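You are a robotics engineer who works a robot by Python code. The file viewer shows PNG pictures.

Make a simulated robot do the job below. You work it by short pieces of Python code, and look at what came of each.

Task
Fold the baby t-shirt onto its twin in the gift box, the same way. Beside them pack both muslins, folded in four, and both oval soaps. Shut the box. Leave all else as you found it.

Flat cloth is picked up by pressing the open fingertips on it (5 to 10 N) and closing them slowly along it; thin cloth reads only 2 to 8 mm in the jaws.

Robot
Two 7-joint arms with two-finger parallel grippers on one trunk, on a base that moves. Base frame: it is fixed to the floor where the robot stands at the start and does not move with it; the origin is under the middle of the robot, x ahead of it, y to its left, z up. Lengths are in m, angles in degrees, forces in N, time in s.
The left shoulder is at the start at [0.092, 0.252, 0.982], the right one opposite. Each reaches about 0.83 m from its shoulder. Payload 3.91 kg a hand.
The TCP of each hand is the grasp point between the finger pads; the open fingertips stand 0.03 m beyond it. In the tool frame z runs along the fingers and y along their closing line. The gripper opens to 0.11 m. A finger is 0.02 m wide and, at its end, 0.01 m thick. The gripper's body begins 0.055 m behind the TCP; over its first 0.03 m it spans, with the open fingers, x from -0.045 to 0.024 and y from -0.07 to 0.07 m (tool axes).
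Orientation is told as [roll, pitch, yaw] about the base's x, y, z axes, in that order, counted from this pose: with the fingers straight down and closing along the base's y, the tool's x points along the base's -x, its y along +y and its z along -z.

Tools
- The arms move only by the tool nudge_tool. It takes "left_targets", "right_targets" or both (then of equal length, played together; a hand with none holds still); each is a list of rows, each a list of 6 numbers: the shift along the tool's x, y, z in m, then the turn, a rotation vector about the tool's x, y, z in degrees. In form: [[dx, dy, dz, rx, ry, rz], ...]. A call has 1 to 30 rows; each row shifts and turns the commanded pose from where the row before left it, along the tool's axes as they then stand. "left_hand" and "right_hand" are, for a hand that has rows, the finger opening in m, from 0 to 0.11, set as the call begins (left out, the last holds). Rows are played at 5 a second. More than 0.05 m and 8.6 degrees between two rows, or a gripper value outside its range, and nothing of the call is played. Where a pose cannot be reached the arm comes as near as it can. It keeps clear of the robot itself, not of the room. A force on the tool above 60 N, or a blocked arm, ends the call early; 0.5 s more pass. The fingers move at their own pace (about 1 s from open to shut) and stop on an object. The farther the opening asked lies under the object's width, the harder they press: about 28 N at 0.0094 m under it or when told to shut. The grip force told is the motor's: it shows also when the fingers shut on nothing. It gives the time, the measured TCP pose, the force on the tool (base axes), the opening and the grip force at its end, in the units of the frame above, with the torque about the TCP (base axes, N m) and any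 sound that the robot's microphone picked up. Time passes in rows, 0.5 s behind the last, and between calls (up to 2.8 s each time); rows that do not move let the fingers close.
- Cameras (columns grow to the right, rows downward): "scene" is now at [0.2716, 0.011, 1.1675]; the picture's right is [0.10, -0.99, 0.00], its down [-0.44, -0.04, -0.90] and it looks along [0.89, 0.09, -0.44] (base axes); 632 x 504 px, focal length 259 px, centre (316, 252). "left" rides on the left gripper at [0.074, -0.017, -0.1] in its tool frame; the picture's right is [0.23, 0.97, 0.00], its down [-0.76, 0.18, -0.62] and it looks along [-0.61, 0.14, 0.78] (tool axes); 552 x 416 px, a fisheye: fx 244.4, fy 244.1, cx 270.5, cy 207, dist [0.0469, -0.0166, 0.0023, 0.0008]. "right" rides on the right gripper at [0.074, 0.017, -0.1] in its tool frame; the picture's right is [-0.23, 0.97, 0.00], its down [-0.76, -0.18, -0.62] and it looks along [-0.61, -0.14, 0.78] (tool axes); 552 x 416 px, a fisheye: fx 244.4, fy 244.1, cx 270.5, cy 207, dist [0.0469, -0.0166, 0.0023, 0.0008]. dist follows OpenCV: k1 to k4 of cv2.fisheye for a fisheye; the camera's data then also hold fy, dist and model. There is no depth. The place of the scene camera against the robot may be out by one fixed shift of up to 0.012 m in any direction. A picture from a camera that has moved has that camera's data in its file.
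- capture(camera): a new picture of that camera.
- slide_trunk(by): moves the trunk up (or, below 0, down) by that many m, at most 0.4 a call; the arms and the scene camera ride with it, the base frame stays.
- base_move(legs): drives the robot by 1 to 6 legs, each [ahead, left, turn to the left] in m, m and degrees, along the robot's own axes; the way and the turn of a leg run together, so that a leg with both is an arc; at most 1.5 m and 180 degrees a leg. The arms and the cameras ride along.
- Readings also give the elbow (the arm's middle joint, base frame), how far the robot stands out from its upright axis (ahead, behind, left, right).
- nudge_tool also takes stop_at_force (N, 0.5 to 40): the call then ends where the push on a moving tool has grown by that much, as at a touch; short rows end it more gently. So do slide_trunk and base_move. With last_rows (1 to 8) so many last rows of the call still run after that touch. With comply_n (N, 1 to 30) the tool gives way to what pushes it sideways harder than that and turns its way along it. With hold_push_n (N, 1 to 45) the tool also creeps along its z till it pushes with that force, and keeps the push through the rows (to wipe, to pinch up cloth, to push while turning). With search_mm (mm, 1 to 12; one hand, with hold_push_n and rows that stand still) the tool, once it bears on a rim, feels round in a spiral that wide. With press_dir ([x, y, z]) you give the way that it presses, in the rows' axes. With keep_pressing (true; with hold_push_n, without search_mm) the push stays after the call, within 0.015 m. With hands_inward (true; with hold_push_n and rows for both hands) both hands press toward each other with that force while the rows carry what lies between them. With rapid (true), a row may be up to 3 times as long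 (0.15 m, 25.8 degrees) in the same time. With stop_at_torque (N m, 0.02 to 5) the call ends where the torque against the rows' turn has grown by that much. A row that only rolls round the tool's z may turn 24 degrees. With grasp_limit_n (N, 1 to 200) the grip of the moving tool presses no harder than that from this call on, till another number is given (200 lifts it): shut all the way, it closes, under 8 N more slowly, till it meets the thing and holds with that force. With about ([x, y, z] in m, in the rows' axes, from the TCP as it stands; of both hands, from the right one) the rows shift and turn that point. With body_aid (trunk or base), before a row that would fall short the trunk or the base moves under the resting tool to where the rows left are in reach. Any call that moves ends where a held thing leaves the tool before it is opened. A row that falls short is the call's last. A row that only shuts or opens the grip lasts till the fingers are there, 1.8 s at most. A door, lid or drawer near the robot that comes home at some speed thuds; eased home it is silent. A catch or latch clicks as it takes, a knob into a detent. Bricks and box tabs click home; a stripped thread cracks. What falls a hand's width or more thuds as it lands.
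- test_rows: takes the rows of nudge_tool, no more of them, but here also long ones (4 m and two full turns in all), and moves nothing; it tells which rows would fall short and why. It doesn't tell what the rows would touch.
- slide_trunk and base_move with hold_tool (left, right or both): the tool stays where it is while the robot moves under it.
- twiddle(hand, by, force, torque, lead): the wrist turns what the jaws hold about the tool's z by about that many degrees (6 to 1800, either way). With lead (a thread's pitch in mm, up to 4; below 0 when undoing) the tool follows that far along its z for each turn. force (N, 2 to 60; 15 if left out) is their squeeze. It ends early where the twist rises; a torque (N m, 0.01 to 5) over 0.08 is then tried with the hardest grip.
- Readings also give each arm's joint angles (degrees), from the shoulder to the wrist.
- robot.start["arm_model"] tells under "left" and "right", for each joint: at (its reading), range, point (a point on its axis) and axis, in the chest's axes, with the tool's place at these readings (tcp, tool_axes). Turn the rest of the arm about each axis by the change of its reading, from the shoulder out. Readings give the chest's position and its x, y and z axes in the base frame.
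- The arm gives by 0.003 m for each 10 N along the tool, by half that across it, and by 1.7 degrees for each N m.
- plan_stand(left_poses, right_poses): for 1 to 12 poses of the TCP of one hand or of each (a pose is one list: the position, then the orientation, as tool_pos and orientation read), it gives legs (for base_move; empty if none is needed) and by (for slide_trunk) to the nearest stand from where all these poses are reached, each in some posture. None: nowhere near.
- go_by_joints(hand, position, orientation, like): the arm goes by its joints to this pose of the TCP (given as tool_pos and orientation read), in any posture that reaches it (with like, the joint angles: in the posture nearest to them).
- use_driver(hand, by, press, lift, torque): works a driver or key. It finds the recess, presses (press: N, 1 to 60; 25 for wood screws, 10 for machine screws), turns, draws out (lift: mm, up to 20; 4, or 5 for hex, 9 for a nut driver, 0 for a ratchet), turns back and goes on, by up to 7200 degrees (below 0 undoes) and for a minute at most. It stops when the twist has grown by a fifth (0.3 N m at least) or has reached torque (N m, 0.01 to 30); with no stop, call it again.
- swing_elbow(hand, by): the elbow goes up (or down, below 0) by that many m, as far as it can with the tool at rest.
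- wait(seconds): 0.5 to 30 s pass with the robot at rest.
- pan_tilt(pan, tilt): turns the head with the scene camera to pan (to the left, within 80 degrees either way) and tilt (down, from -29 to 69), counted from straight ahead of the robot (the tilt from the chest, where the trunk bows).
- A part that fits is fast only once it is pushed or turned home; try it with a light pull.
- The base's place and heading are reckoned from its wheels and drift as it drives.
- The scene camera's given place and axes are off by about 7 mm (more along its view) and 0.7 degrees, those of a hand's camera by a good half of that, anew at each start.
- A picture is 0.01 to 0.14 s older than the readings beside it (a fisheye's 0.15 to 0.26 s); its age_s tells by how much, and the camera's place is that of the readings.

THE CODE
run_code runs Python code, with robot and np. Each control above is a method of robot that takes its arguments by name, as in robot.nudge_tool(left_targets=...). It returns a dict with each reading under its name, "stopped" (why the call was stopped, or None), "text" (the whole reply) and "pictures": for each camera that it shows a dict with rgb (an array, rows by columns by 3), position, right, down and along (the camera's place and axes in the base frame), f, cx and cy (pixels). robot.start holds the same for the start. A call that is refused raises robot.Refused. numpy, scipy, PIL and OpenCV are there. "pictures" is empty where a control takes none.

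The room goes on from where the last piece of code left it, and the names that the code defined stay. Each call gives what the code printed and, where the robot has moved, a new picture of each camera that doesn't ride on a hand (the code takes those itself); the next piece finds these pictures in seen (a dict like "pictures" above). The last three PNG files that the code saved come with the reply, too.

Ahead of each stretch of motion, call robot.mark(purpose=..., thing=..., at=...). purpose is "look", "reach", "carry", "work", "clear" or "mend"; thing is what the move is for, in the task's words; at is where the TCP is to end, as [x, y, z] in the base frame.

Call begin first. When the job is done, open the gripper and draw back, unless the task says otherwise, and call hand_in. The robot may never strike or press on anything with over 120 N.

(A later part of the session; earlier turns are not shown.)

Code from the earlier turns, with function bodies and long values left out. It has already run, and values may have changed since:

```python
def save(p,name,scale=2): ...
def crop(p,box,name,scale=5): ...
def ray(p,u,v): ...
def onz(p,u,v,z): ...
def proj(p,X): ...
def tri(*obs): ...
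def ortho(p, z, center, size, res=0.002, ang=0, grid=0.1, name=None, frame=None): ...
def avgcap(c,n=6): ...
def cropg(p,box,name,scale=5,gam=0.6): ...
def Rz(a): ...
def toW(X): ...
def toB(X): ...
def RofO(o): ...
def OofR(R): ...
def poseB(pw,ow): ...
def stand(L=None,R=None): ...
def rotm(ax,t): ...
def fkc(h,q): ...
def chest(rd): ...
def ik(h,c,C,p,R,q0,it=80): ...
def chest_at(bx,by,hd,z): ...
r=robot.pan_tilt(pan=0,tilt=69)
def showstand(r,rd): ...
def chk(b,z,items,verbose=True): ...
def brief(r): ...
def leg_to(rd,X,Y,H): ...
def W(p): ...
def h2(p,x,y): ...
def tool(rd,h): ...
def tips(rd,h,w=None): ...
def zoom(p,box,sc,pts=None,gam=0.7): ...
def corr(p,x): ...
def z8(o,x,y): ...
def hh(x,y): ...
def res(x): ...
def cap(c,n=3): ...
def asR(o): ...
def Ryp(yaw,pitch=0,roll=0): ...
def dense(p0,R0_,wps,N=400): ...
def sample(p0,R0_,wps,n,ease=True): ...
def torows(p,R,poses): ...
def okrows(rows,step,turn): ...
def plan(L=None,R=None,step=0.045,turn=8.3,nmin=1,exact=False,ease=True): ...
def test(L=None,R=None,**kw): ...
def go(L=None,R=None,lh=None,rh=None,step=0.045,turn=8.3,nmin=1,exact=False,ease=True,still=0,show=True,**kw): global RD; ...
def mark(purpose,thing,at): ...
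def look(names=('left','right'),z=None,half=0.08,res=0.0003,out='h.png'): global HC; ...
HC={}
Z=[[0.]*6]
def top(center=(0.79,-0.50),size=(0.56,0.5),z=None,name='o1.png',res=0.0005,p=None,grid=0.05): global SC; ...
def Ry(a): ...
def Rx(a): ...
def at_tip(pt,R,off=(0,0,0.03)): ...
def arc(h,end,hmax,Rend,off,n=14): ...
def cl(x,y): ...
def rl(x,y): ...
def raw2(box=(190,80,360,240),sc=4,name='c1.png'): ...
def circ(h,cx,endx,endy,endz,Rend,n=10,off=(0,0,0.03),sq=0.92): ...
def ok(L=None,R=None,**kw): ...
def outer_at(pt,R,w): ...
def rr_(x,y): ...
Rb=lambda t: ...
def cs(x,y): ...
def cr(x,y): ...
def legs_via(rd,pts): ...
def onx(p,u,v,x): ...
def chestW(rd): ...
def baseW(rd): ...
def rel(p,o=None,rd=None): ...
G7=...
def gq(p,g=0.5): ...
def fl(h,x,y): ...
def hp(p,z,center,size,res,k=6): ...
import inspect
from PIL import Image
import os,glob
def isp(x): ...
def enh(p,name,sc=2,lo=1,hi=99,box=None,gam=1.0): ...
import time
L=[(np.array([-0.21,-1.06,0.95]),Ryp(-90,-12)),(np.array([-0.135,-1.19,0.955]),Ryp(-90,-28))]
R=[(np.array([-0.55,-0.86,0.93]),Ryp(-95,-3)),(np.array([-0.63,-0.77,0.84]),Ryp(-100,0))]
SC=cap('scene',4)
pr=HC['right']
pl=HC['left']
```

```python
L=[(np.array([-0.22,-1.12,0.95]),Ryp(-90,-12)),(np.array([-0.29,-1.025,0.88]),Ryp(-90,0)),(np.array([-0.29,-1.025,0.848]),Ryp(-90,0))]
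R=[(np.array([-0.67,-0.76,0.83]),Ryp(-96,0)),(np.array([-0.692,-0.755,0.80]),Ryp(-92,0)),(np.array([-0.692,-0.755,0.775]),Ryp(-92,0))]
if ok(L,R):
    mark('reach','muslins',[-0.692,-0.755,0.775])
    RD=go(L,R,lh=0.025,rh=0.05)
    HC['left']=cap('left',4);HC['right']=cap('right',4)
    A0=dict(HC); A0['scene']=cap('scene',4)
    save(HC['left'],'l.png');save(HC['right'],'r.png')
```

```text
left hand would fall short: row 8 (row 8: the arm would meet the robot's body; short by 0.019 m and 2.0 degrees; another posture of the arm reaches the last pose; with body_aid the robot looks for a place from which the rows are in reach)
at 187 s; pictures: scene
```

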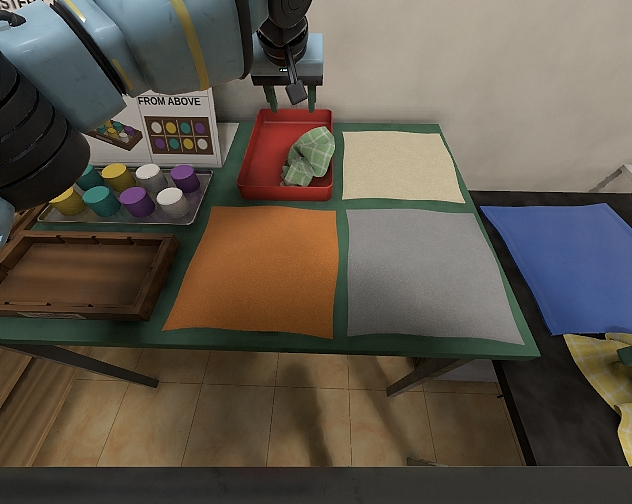

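```python
L=[(np.array([-0.14,-1.09,0.95]),Ryp(-90,-12)),(np.array([-0.15,-1.02,0.88]),Ryp(-90,0)),(np.array([-0.15,-1.02,0.848]),Ryp(-90,0))]
if ok(L,R):
    mark('reach','muslins',[-0.692,-0.755,0.775])
    RD=go(L,R,lh=0.025,rh=0.05)
    HC['left']=cap('left',4);HC['right']=cap('right',4)
    A0=dict(HC); A0['scene']=cap('scene',4)
    save(HC['left'],'l.png');save(HC['right'],'r.png')
```

```text
l W[-0.1499 -1.0194  0.8473] o[  0.    0.  -90.1] F[ 0.  -0.3  0.1] w 0.0249 f 0.0
r W[-0.6918 -0.7552  0.7738] o[  0.3   0.  -91.8] F[ 0.4  0.6 -0.3] w 0.0498 f 0.0
t 188.9 base W[-0.1781 -0.4574] -89.3 chest z 1.043 stopped: None
left joints allow a turn about the tool's z of: [230.0, -100.0]
right joints allow a turn about the tool's z of: [150.0, -190.0]
at 189 s; pictures: scene, l.png, r.png
```

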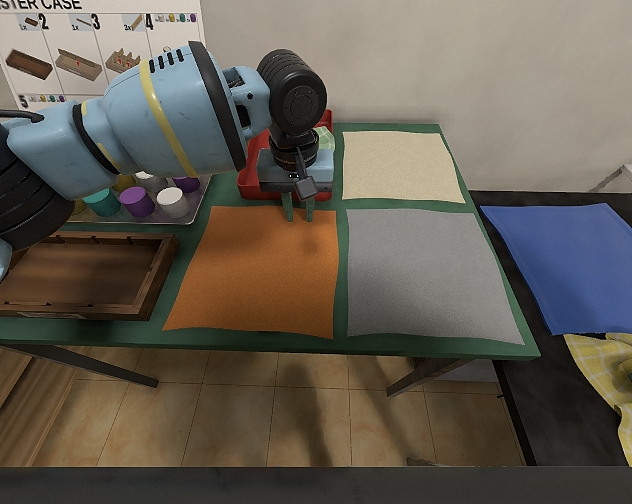

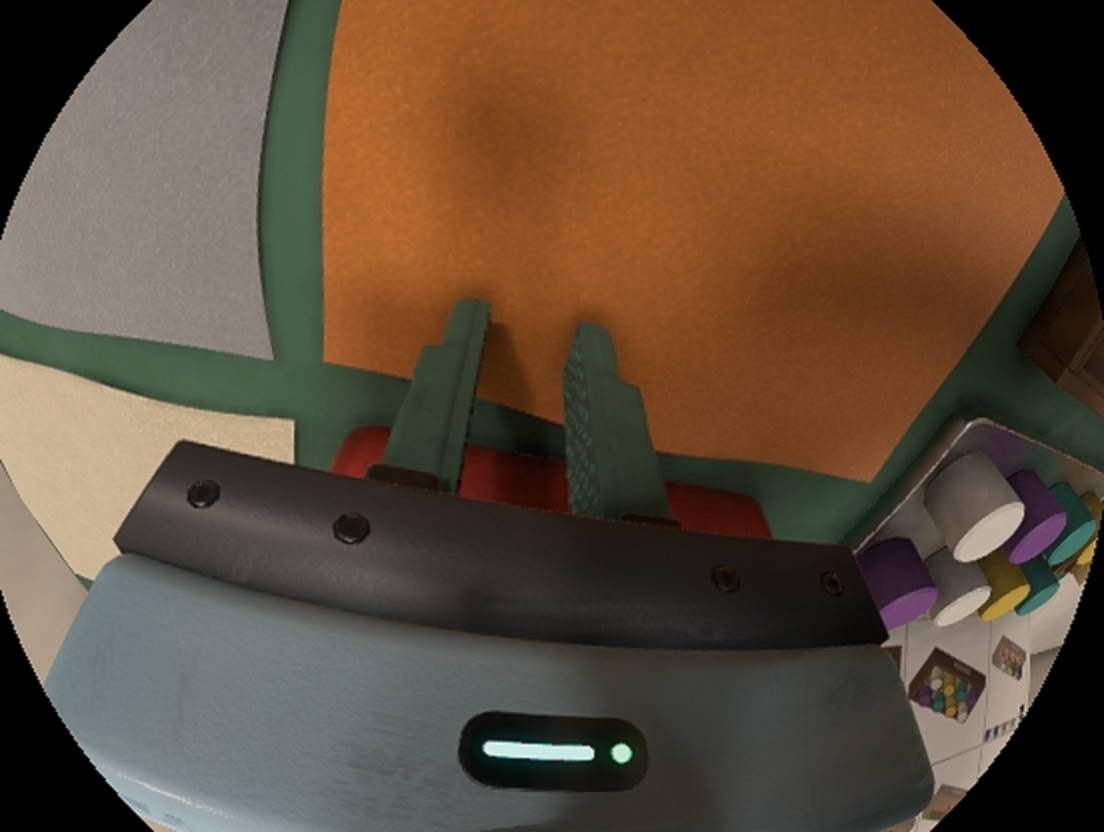

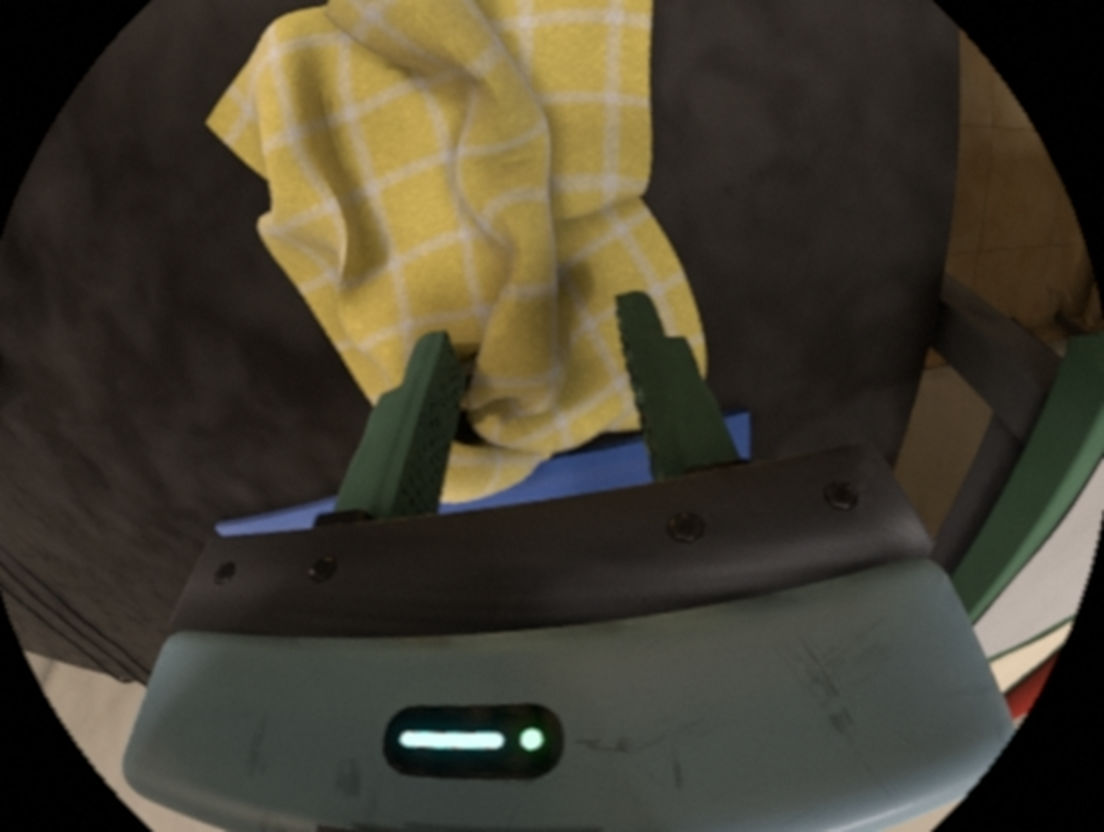

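```python
mark('look','muslins',[-0.15,-1.02,0.835])
t0=time.time()
RD=robot.nudge_tool(left_targets=Z*6,hold_push_n=4); brief(RD); print(time.time()-t0)
A1={'left':cap('left',4),'scene':cap('scene',4)}
t0=time.time()
RD=robot.nudge_tool(left_targets=Z*3,left_hand=0.017,hold_push_n=4); brief(RD); print(time.time()-t0)
A2={'left':cap('left',4),'scene':cap('scene',4)}
a=np.hstack([A1['left']['rgb'][60:260,120:400],A2['left']['rgb'][60:260,120:400]])
Image.fromarray(a.astype(np.uint8)).resize((1400,500),Image.LANCZOS).save('c1.png')
```

```text
l W[-0.15   -1.02    0.8379] o[  0.    0.  -90.1] F[ 0.4 -0.1  0.1] w 0.0249 f 0.0
r W[-0.6918 -0.7552  0.7739] o[  0.3   0.  -91.9] F[ 0.5  0.5 -0.4] w 0.0498 f 0.1
t 190.4 base W[-0.1781 -0.4574] -89.3 chest z 1.043 stopped: None
left joints allow a turn about the tool's z of: [230.0, -100.0]
0.579681396484375
l W[-0.1499 -1.0199  0.8339] o[  0.    0.  -90.1] F[ 0.3 -0.4  0.8] w 0.0169 f 0.0
r W[-0.6918 -0.7552  0.7739] o[  0.3   0.  -91.9] F[ 0.3  0.7 -0.2] w 0.0498 f 0.1
t 191.5 base W[-0.1781 -0.4574] -89.3 chest z 1.043 stopped: None
left joints allow a turn about the tool's z of: [230.0, -100.0]
0.38514161109924316
at 192 s; pictures: scene, c1.png
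```

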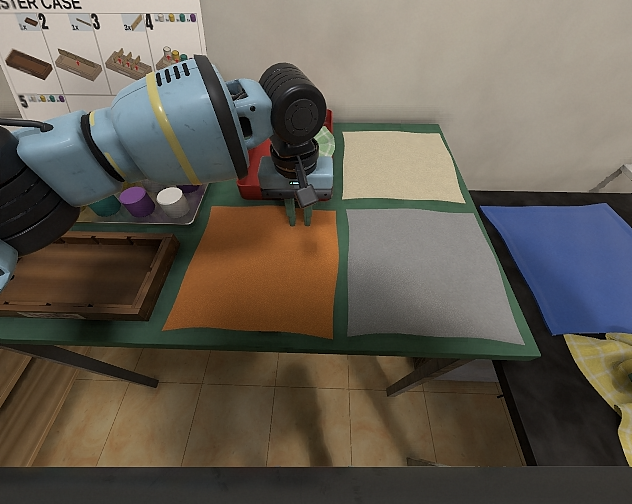

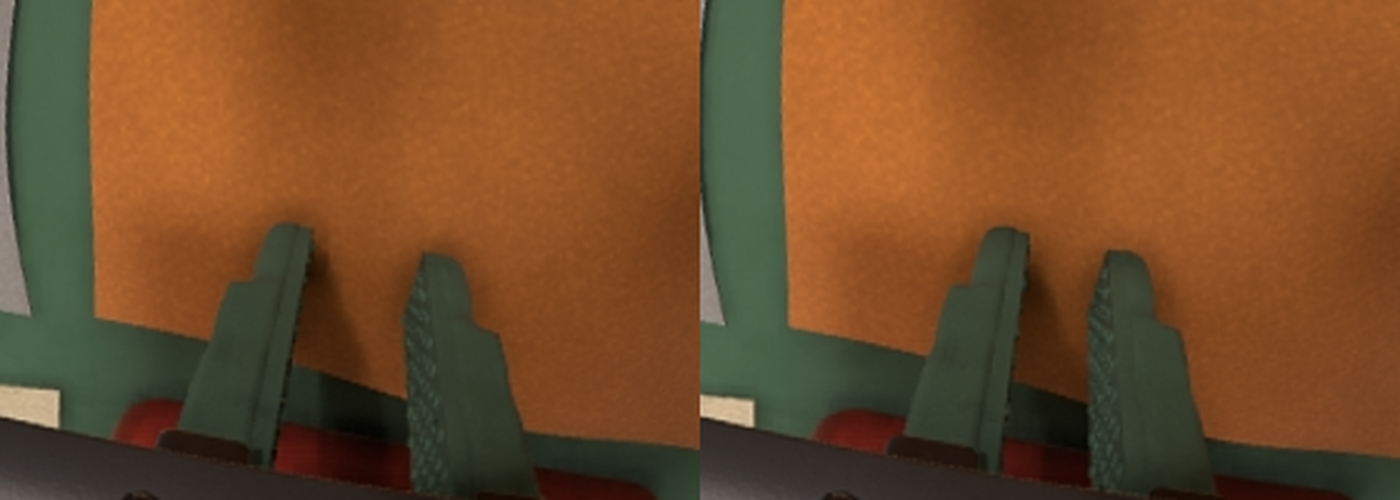

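```python
t0=time.time()
RD=robot.nudge_tool(left_targets=Z*4,hold_push_n=4); brief(RD); print(time.time()-t0)
A1={'left':cap('left',4),'scene':cap('scene',4)}
t0=time.time()
RD=robot.nudge_tool(left_targets=[[0,0.002,0,0,0,0]]*2+Z,hold_push_n=4); brief(RD); print(time.time()-t0)
A2={'left':cap('left',4),'scene':cap('scene',4)}
a=np.hstack([A1['left']['rgb'][60:260,90:370],A2['left']['rgb'][60:260,90:370]])
Image.fromarray(a.astype(np.uint8)).resize((1400,500),Image.LANCZOS).save('c1.png')
a=np.hstack([A1['scene']['rgb'][190:260,260:360],A2['scene']['rgb'][190:260,260:360]])
Image.fromarray(a.astype(np.uint8)).resize((1400,490),Image.LANCZOS).save('c2.png')
```

```text
l W[-0.1499 -1.0199  0.8339] o[ -0.1   0.  -90.1] F[ 0.9 -0.1  4.3] w 0.0167 f 0.1
r W[-0.6917 -0.7549  0.774 ] o[  0.3   0.  -91.9] F[ 0.3  0.5 -0.4] w 0.0498 f 0.0
t 192.5 base W[-0.1781 -0.4574] -89.3 chest z 1.043 stopped: None
left joints allow a turn about the tool's z of: [230.0, -100.0]
0.39250946044921875
l W[-0.1472 -1.0194  0.8335] o[ -0.2   0.  -90.1] F[-2.5 -0.6  4.1] w 0.0163 f 0.1
r W[-0.692  -0.755   0.7739] o[  0.3   0.  -91.9] F[ 0.2  0.6 -0.3] w 0.0498 f 0.1
t 193.4 base W[-0.1782 -0.4573] -89.3 chest z 1.043 stopped: None
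left joints allow a turn about the tool's z of: [230.0, -100.0]
0.3885312080383301
at 193 s; pictures: scene, c1.png, c2.png
```

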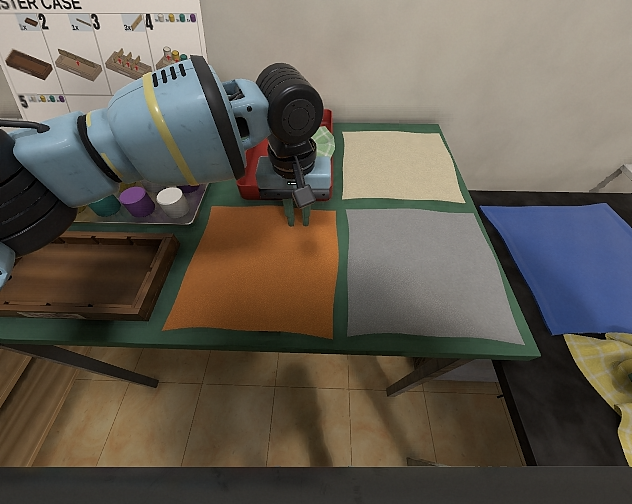

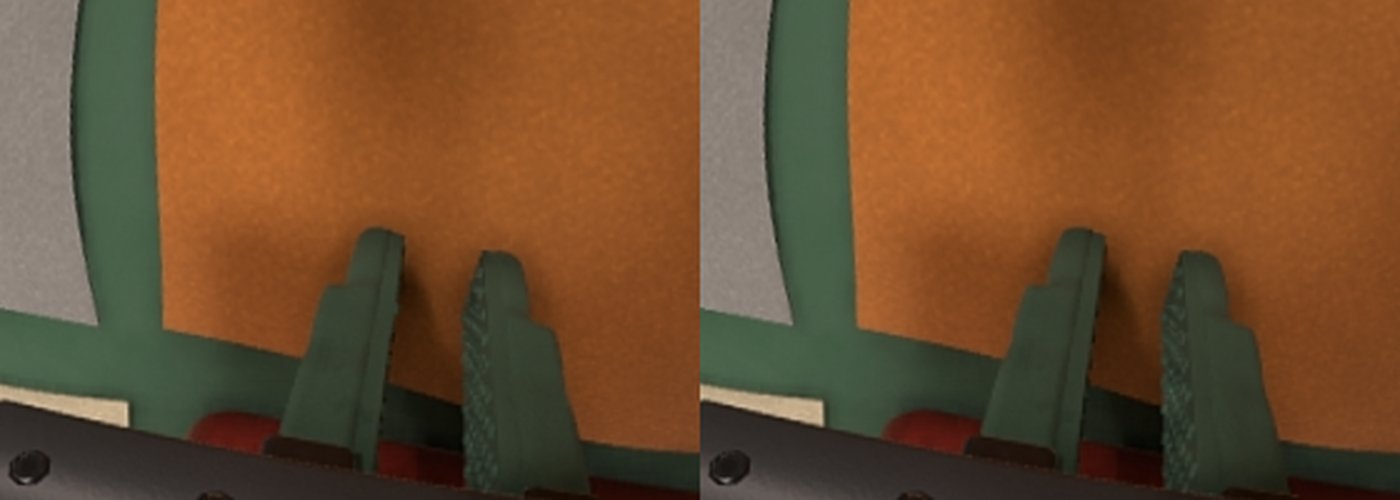

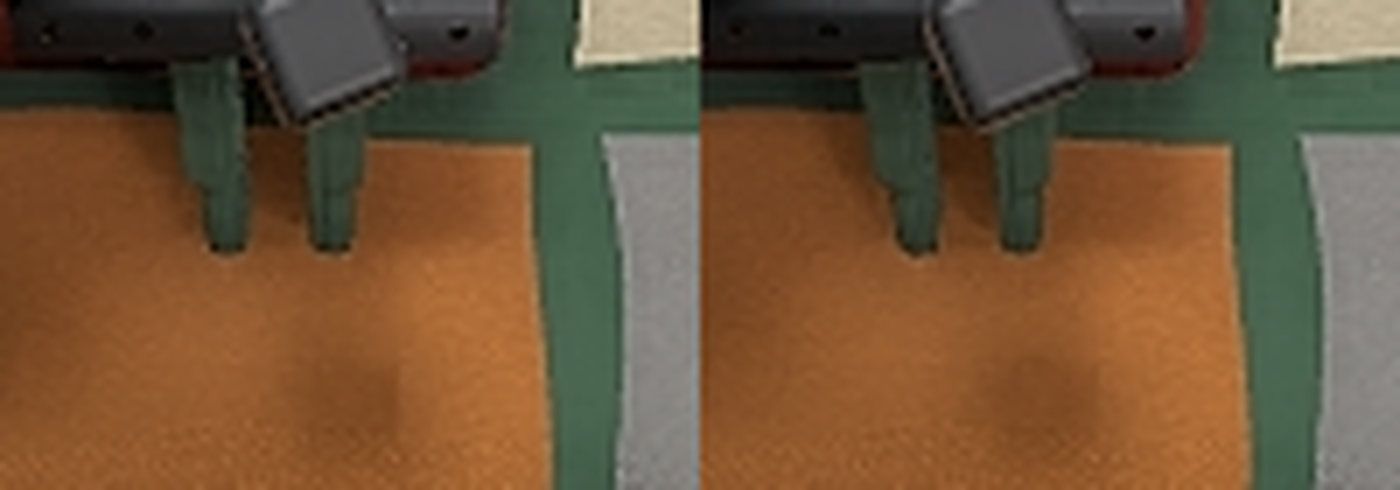

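```python
mark('reach','muslins',[-0.692,-0.755,0.745])
L=[(np.array([-0.147,-1.02,0.89]),Ryp(-90,0))]
R=[(np.array([-0.692,-0.755,0.752]),Ryp(-92,0))]
t0=time.time()
RD=go(L,R,nmin=3); print(time.time()-t0)
B1=cap('right',4)
t0=time.time()
RD=robot.nudge_tool(right_targets=Z*4,right_hand=0.02,grasp_limit_n=5); brief(RD); print(time.time()-t0)
B2=cap('right',4)
a=np.hstack([B1['rgb'][0:280,100:400],B2['rgb'][0:280,100:400]])
Image.fromarray(a.astype(np.uint8)).resize((1400,653),Image.LANCZOS).save('c1.png')
```

```text
l W[-0.1457 -1.0194  0.8889] o[  0.4  -0.1 -90.1] F[ 0.4 -0.  -0.3] w 0.0169 f 0.0
r W[-0.6914 -0.7551  0.7522] o[ -0.2   0.  -91.8] F[ 0.5 -0.2 -0.5] w 0.0498 f 0.0
t 194.6 base W[-0.1781 -0.4574] -89.3 chest z 1.043 stopped: None
left joints allow a turn about the tool's z of: [230.0, -100.0]
right joints allow a turn about the tool's z of: [150.0, -190.0]
0.9680311679840088
l W[-0.1457 -1.0195  0.8886] o[  0.4  -0.1 -90.1] F[0.3 0.  0. ] w 0.0169 f 0.1
r W[-0.6915 -0.755   0.7522] o[ -0.2   0.  -91.8] F[ 0.6  0.  -0.7] w 0.0196 f 0.1
t 197.6 base W[-0.1781 -0.4574] -89.3 chest z 1.043 stopped: None
right joints allow a turn about the tool's z of: [150.0, -190.0]
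2.1091933250427246
at 198 s; pictures: scene, c1.png
```

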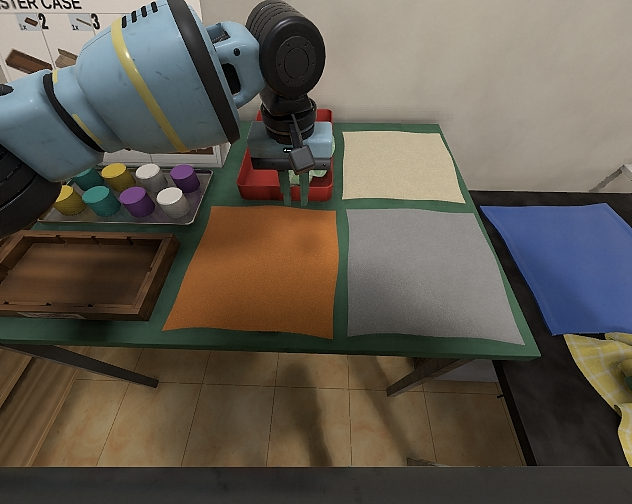

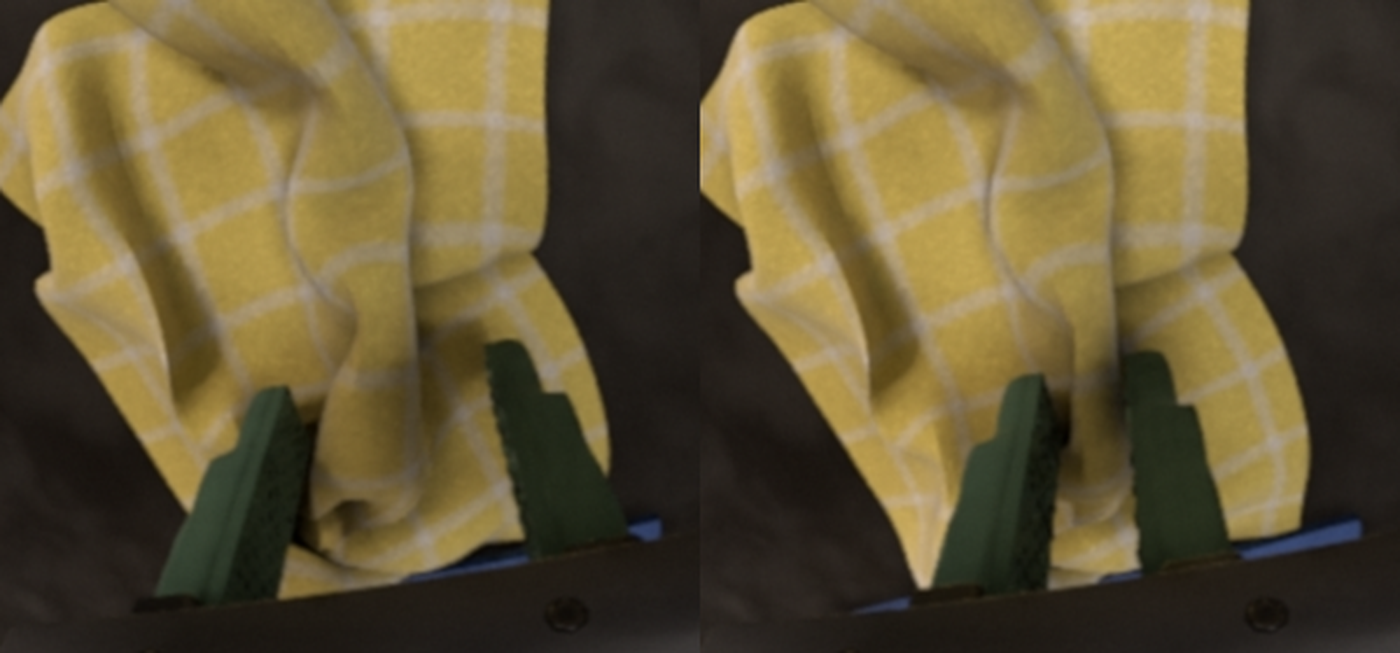

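```python
mark('clear','yellow muslin',[-0.66,-0.76,0.9])
R=[(np.array([-0.69,-0.757,0.80]),Ryp(-92,0)),(np.array([-0.62,-0.80,0.92]),Ryp(-92,0))]
L=[(np.array([-0.13,-0.99,0.94]),Ryp(-100,0)),(np.array([-0.09,-0.93,0.99]),Ryp(-125,0))]
if ok(L,R):
    RD=go(L,R,rh=0.026,lh=0.026)
HC['right']=cap('right',4)
ortho(HC['right'],0.70,(-0.68,-0.72),(0.36,0.36),res=0.0004,grid=0.05,name='o1.png')
def P6(p,R):
    from scipy.spatial.transform import Rotation as Ro
    return (np.array(p),R)
r=stand([(np.array([-0.64,-0.82,0.73]),Ryp(90)),(np.array([-0.60,-0.78,1.0]),Ryp(100))],[(np.array([-0.635,-0.62,0.73]),Ryp(-90)),(np.array([-0.62,-0.58,1.0]),Ryp(-80))])
showstand(r,RD)
```

```text
l W[-0.0906 -0.9304  0.9898] o[   0.     0.1 -125. ] F[ 0.3 -0.1 -0.1] w 0.0258 f 0.0
r W[-0.6208 -0.7996  0.9212] o[  0.   -0.1 -92.1] F[-0.1  0.7 -0.2] w 0.0256 f 0.0
t 199.3 base W[-0.1781 -0.4574] -89.3 chest z 1.042 stopped: None
left joints allow a turn about the tool's z of: [210.0, -140.0]
right joints allow a turn about the tool's z of: [130.0, -200.0]
Traceback (most recent call last):
  File "code100", line 11, in <module>
    r=stand([(np.array([-0.64,-0.82,0.73]),Ryp(90)),(np.array([-0.60,-0.78,1.0]),Ryp(100))],[(np.array([-0.635,-0.62,0.73]),Ryp(-90)),(np.array([-0.62,-0.58,1.0]),Ryp(-80))])
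  File "code13", line 13, in stand
    if L: kw['left_poses']=[poseB(*p) for p in L]
                            ~~~~~^^^^
  File "code13", line 10, in poseB
    return list(map(float,toB(pw)))+list(map(float,OofR(Rz(TH)@RofO(ow))))
                                    ~~~~^^^^^^^^^^^^^^^^^^^^^^^^^^^^^^^^^^
TypeError: only length-1 arrays can be converted to Python scalars
at 199 s; pictures: scene, o1.png
```

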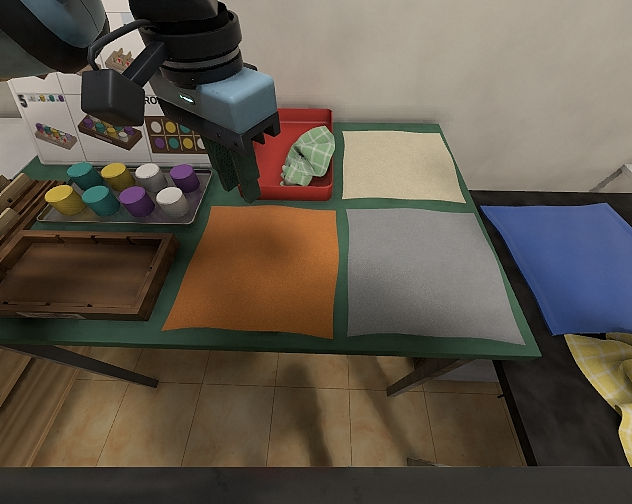

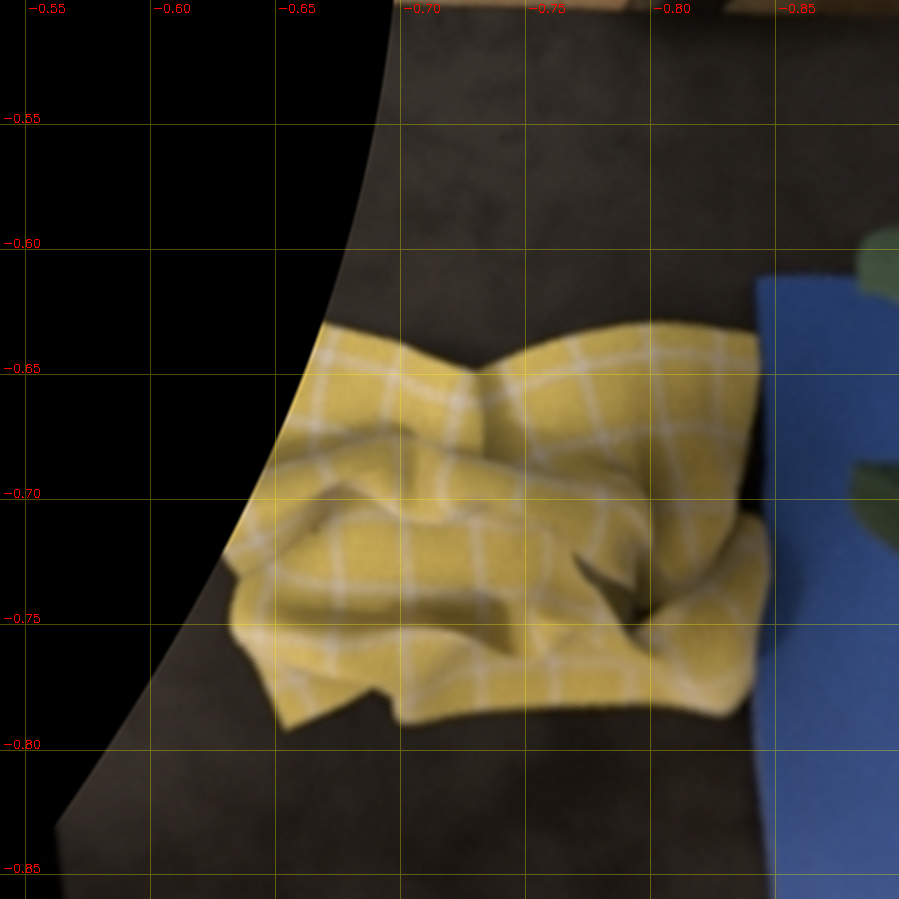

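```python
for Lp,Rp in [([([-0.64,-0.825,0.73],[0,0,90]),([-0.60,-0.78,1.0],[0,0,100])],[([-0.635,-0.63,0.73],[0,0,-90]),([-0.62,-0.58,1.0],[0,0,-80])]),
              ([([-0.64,-0.825,0.73],[0,0,90])],[([-0.635,-0.63,0.73],[0,0,-90])])]:
    r=stand(Lp,Rp); showstand(r,RD)
print(RD['stands out'], RD['trunk travel left (down, up)'])
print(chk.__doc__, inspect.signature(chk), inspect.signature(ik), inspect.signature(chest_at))
```

```text
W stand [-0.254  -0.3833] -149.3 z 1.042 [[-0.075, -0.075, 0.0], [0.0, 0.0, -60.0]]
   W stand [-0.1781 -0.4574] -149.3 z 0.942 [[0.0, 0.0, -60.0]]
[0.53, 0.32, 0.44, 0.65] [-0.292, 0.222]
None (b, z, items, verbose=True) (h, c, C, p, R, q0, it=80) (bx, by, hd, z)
at 199 s; pictures: scene
```

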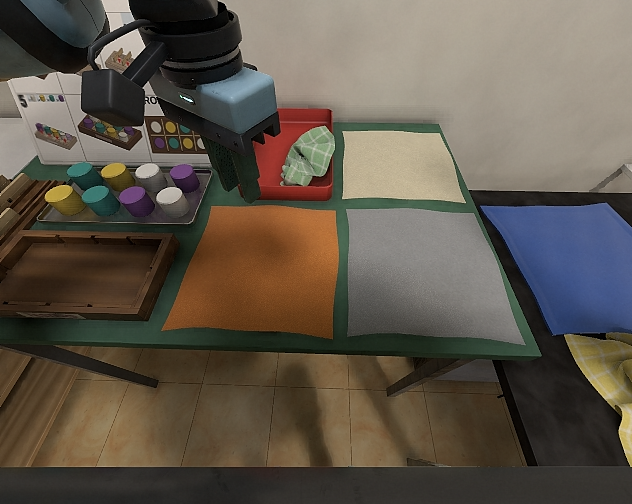

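```python
def after(pW,RW,b1,b0):
    # pose that, riding along from base b0 to b1 (X,Y,H), ends at pW,RW
    d=np.radians(b0[2]-b1[2]); Rm=Rz(d)
    p=Rm@(np.array(pW)-np.array([b1[0],b1[1],0]))+np.array([b0[0],b0[1],0])
    return p,Rm@RW
print(baseW(RD))
b0=(-0.1781,-0.4574,-89.3); b1=(-0.19,-0.45,-151)
L=[after([-0.62,-0.835,0.95],Ryp(90),b1,b0)]
R=[after([-0.61,-0.61,0.95],Ryp(-90),b1,b0)]
pl0,Rl0=tool(RD,'left'); pr0,Rr0=tool(RD,'right')
print(L[0][0],R[0][0])
R=[(np.array([-0.47,-0.88,0.95]),Ryp(-65))]+R
if ok(L,R):
    mark('reach','yellow muslin',[-0.635,-0.72,0.87])
    RD=go(L,R)
    RD=robot.base_move(legs=legs_via(RD,[b1])); brief(RD)
    RD=robot.slide_trunk(by=-0.08); brief(RD)
    SC=cap('scene',4); HC['left']=cap('left',4); HC['right']=cap('right',4)
    save(SC,'s.png'); save(HC['left'],'l.png'); save(HC['right'],'r.png')
```

```text
(array([-0.1781, -0.4574,  0.    ]), np.float64(-89.3))
[-0.043  -1.0185  0.95  ] [-0.2363 -0.9031  0.95  ]
l W[-0.0426 -1.0183  0.9498] o[  0.   -0.2 152. ] F[0.3 0.3 0. ] w 0.0258 f 0.1
r W[-0.2365 -0.9039  0.9499] o[  0.1   0.2 -28.2] F[0.3 0.4 0.1] w 0.0256 f 0.1
t 202.5 base W[-0.1782 -0.4573] -89.3 chest z 1.042 stopped: None
left joints allow a turn about the tool's z of: [110.0, -230.0]
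right joints allow a turn about the tool's z of: [150.0, -190.0]
l W[-0.6161 -0.8385  0.95  ] o[ 0.  -0.1 90.9] F[-0.3 -0.2  0.1] w 0.0258 f 0.1
r W[-0.6089 -0.6134  0.9496] o[  0.1   0.1 -89.4] F[ 0.8  0.2 -0.1] w 0.0256 f 0.1
t 205.5 base W[-0.1889 -0.4473] -150.6 chest z 1.043 stopped: None
l W[-0.615  -0.8386  0.8707] o[ 0.1 -0.1 90.8] F[-0.1 -0.  -0.1] w 0.0258 f 0.0
r W[-0.6091 -0.6138  0.8709] o[  0.1   0.1 -89.4] F[ 0.4 -0.2  0. ] w 0.0256 f 0.0
t 207.1 base W[-0.1889 -0.4473] -150.5 chest z 0.965 stopped: None
at 207 s; pictures: scene, s.png, l.png, r.png
```

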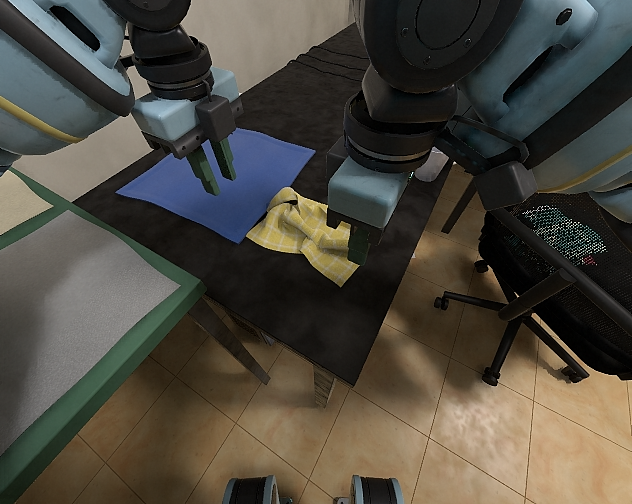

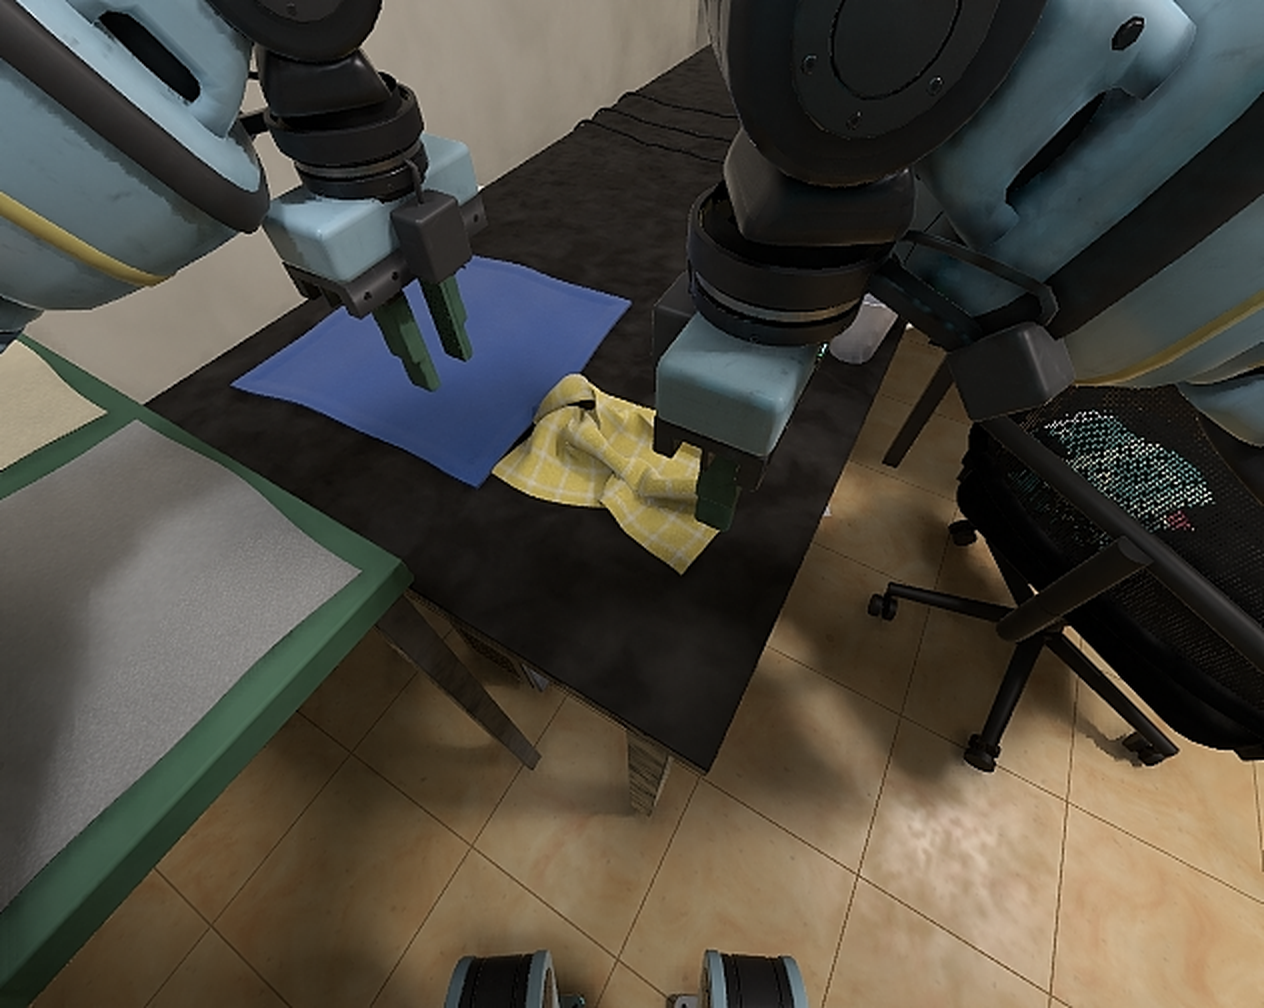

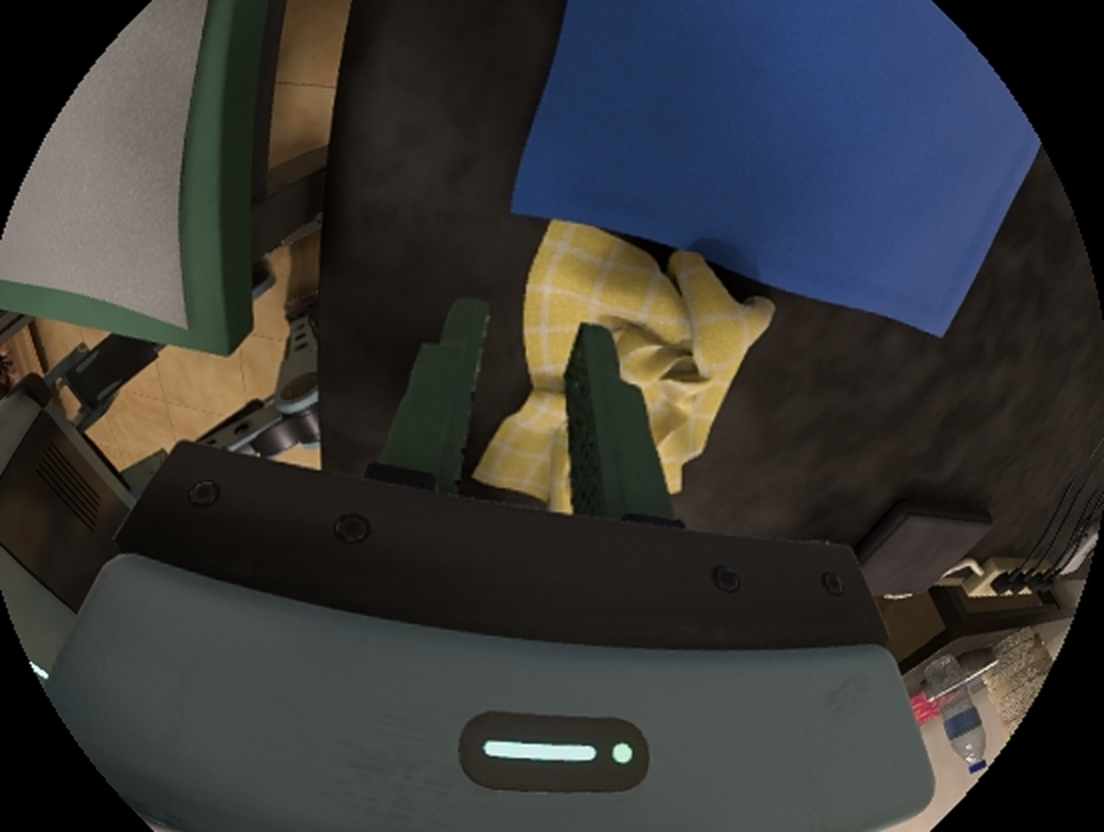

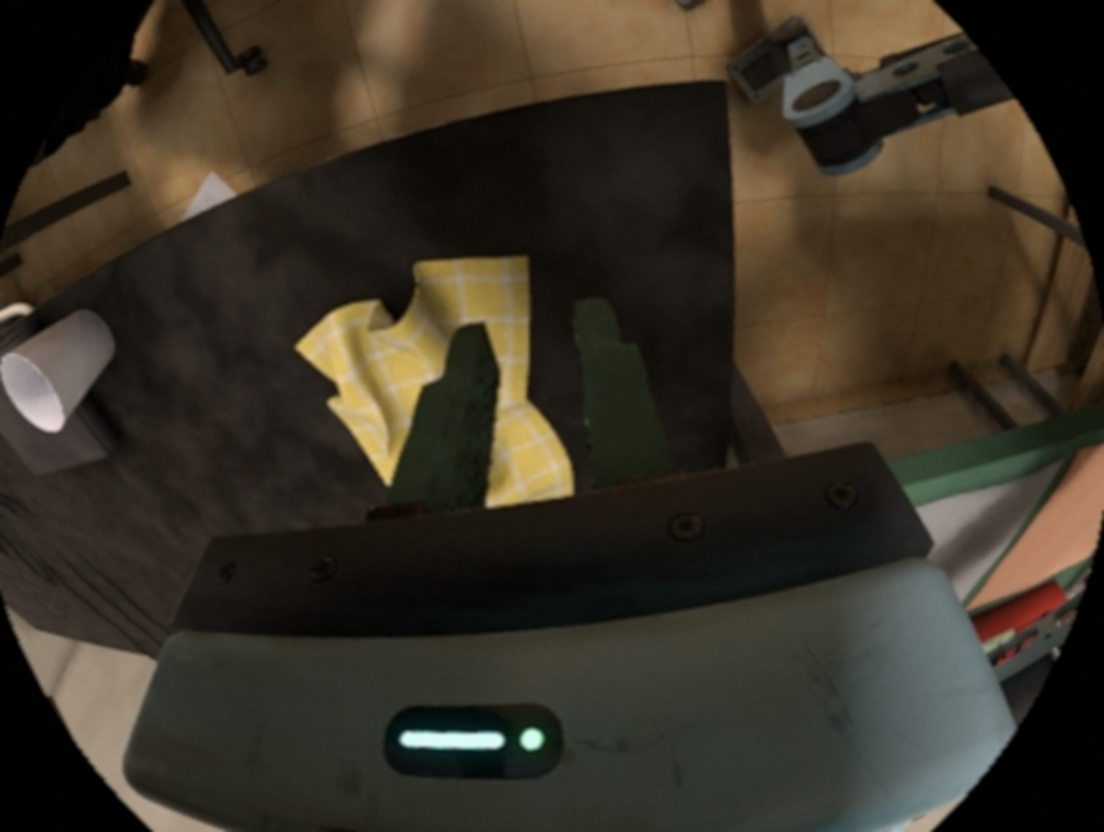

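```python
pl,pr=HC['left'],HC['right']
print('P1',tri((pr,*hh(528,256)),(SC,*hh(682,574)),(pl,*hh(472,479))))
print('P1 rl',tri((pr,*hh(528,256)),(pl,*hh(472,479))))
print('P2',tri((pl,*hh(553,220)),(SC,*hh(493,473))))
print('blue',tri((pl,*hh(511,211)),(SC,*hh(476,487))))
print('blue far',tri((pl,*hh(941,336)),(SC,*hh(632,300))))
print('desk corner',tri((pr,*hh(724,81)),(SC,*hh(707,774))))
ortho(pl,0.70,(-0.68,-0.80),(0.2,0.2),res=0.00025,grid=0.02,name='o1.png')
ortho(pr,0.70,(-0.67,-0.64),(0.2,0.2),res=0.00025,grid=0.02,name='o2.png')
enh(SC,'c1.png',sc=8,box=(490,180,632,290),gam=0.6)
```

```text
P1 (array([-0.614 , -0.6355,  0.7062]), [0.0053, 0.0089, 0.0046])
P1 rl (array([-0.6176, -0.6338,  0.7101]), [0.0013, 0.0013])
P2 (array([-0.6206, -0.8424,  0.7051]), [0.0062, 0.0062])
blue (array([-0.5974, -0.8429,  0.7088]), [0.0061, 0.0061])
blue far (array([-0.9122, -0.8569,  0.7157]), [0.0026, 0.0026])
desk corner (array([-0.4855, -0.5568,  0.6666]), [0.0009, 0.0009])
at 207 s; pictures: o1.png, o2.png, c1.png
```

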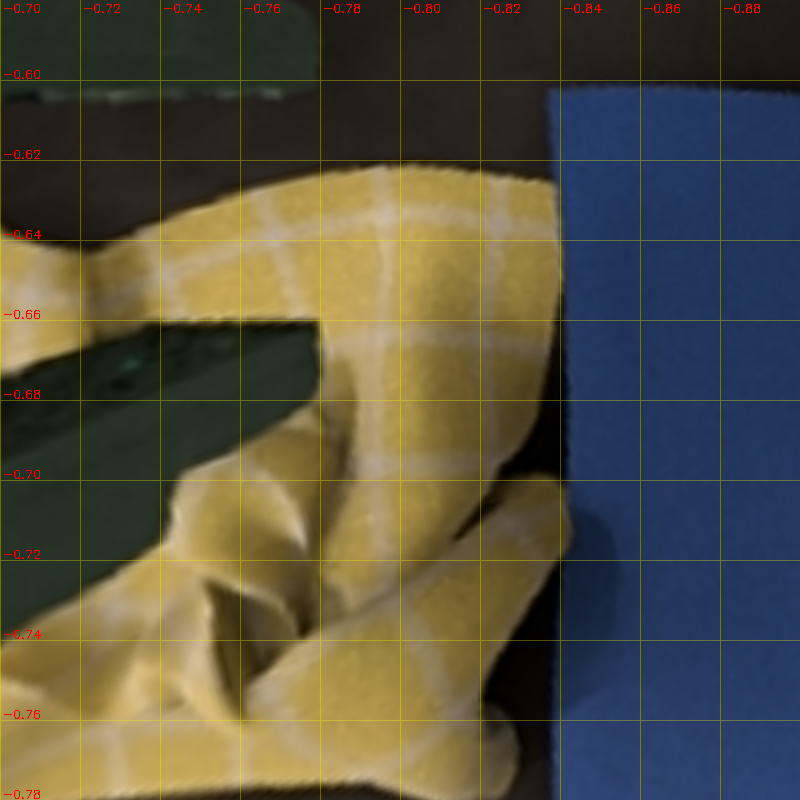

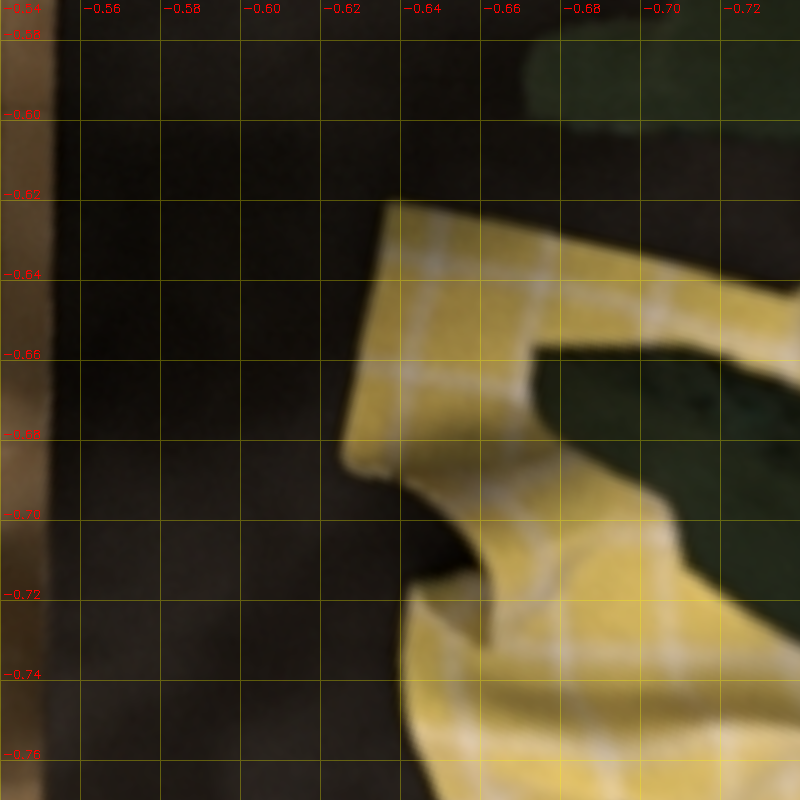

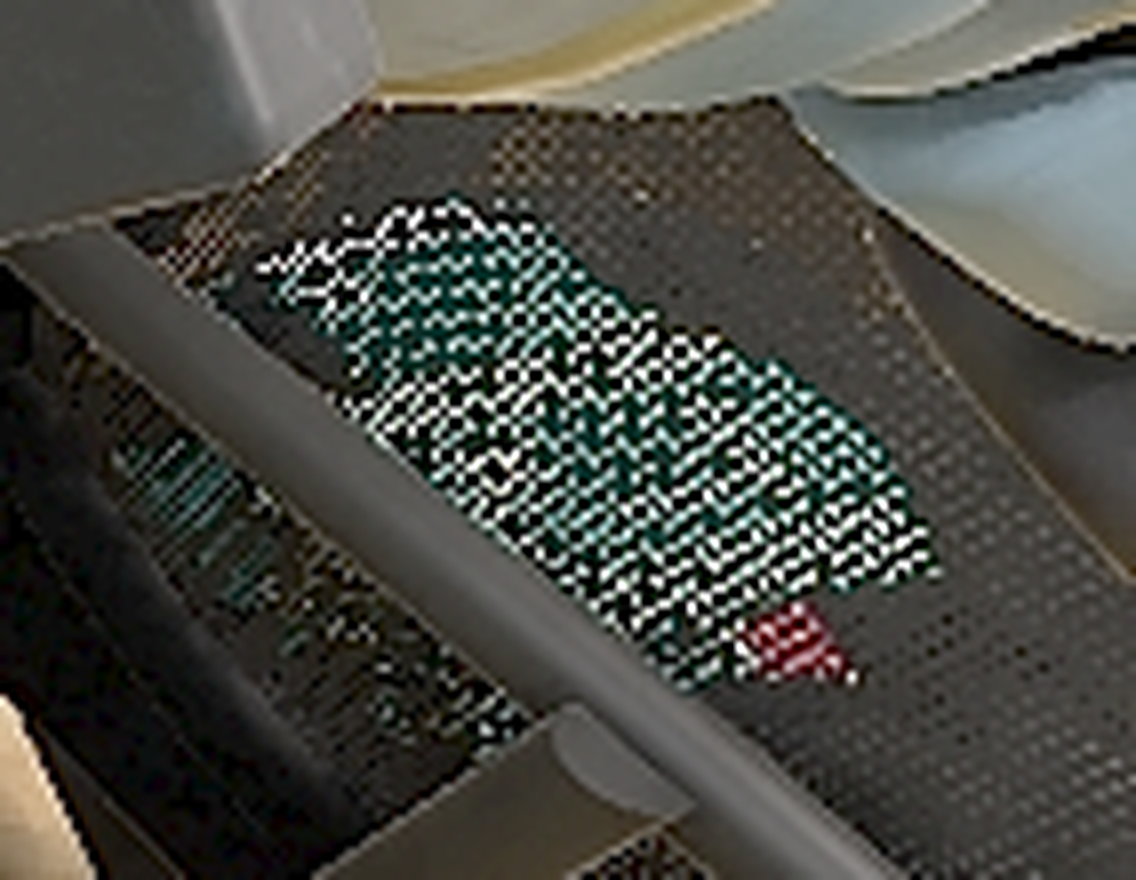

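```python
def edge_pinch(corner,e,n,along=0.014,inside=0.016):
    e=np.array(e,float);e/=np.linalg.norm(e);n=np.array(n,float);n/=np.linalg.norm(n)
    return np.array(corner)+e*along-n*inside
g1=edge_pinch([-0.618,-0.634],[-0.22,-0.975],[0.975,-0.22]); g2=edge_pinch([-0.623,-0.841],[0.1,0.99],[0.995,-0.1],along=0.015)
print(g1,g2)
L=[(np.array([*g2,0.80]),Ryp(86)),(np.array([*g2,0.762]),Ryp(84))]
R=[(np.array([*g1,0.80]),Ryp(-100)),(np.array([*g1,0.762]),Ryp(-102.7))]
def fing(h,z=None):
    p,R=tool(RD,h); w=RD[h+'_grip_width']
    out=[]
    for s in (1,-1):
        out.append([p+R@np.array([x,s*(w/2+y),0.03]) for x,y in ((-0.009,0),(0.009,0),(0.009,0.008),(-0.009,0.008))])
    return out
from PIL import ImageDraw
def look2(hands=('left','right'),z=0.803,half=0.06,res=0.0002,n=4,name='h.png',cam=None):
    ims=[]
    for h in hands:
        c=cam or h
        HC[c]=cap(c,n); p,R=tool(RD,h); t=p+R[:,2]*0.03
        ortho(HC[c],z,(t[0],t[1]),(2*half,2*half),res=res,grid=0.02,name='tmp_.png')
        im=Image.open('tmp_.png').convert('RGB'); d=ImageDraw.Draw(im); W_,H_=im.size
        for f in fing(h):
            d.polygon([(W_/2-(q[1]-t[1])/res,H_/2-(q[0]-t[0])/res) for q in f],outline=(255,0,255))
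        ims.append(np.array(im))
    Image.fromarray(np.hstack(ims)).save(name)
    os.remove('tmp_.png')
if ok(L,R):
    mark('reach','yellow muslin',[*g1,0.737])
    RD=go(L,R)
    look2(z=0.708)
    pl2,pr2=HC['left'],HC['right']
    Image.fromarray(np.hstack([pl2['rgb'],pr2['rgb']]).astype(np.uint8)).resize((1656,624),Image.LANCZOS).save('raw.png')
```

```text
[-0.6367 -0.6441] [-0.6374 -0.8245]
l W[-0.6377 -0.825   0.7609] o[-0.2  0.1 84.2] F[-0.1 -0.4  0. ] w 0.0258 f 0.1
r W[-0.6365 -0.6443  0.7608] o[   0.     0.  -102.7] F[0.7 0.2 0.1] w 0.0256 f 0.1
t 208.3 base W[-0.1889 -0.4473] -150.5 chest z 0.966 stopped: None
left joints allow a turn about the tool's z of: [110.0, -240.0]
right joints allow a turn about the tool's z of: [140.0, -200.0]
at 208 s; pictures: scene, h.png, raw.png
```

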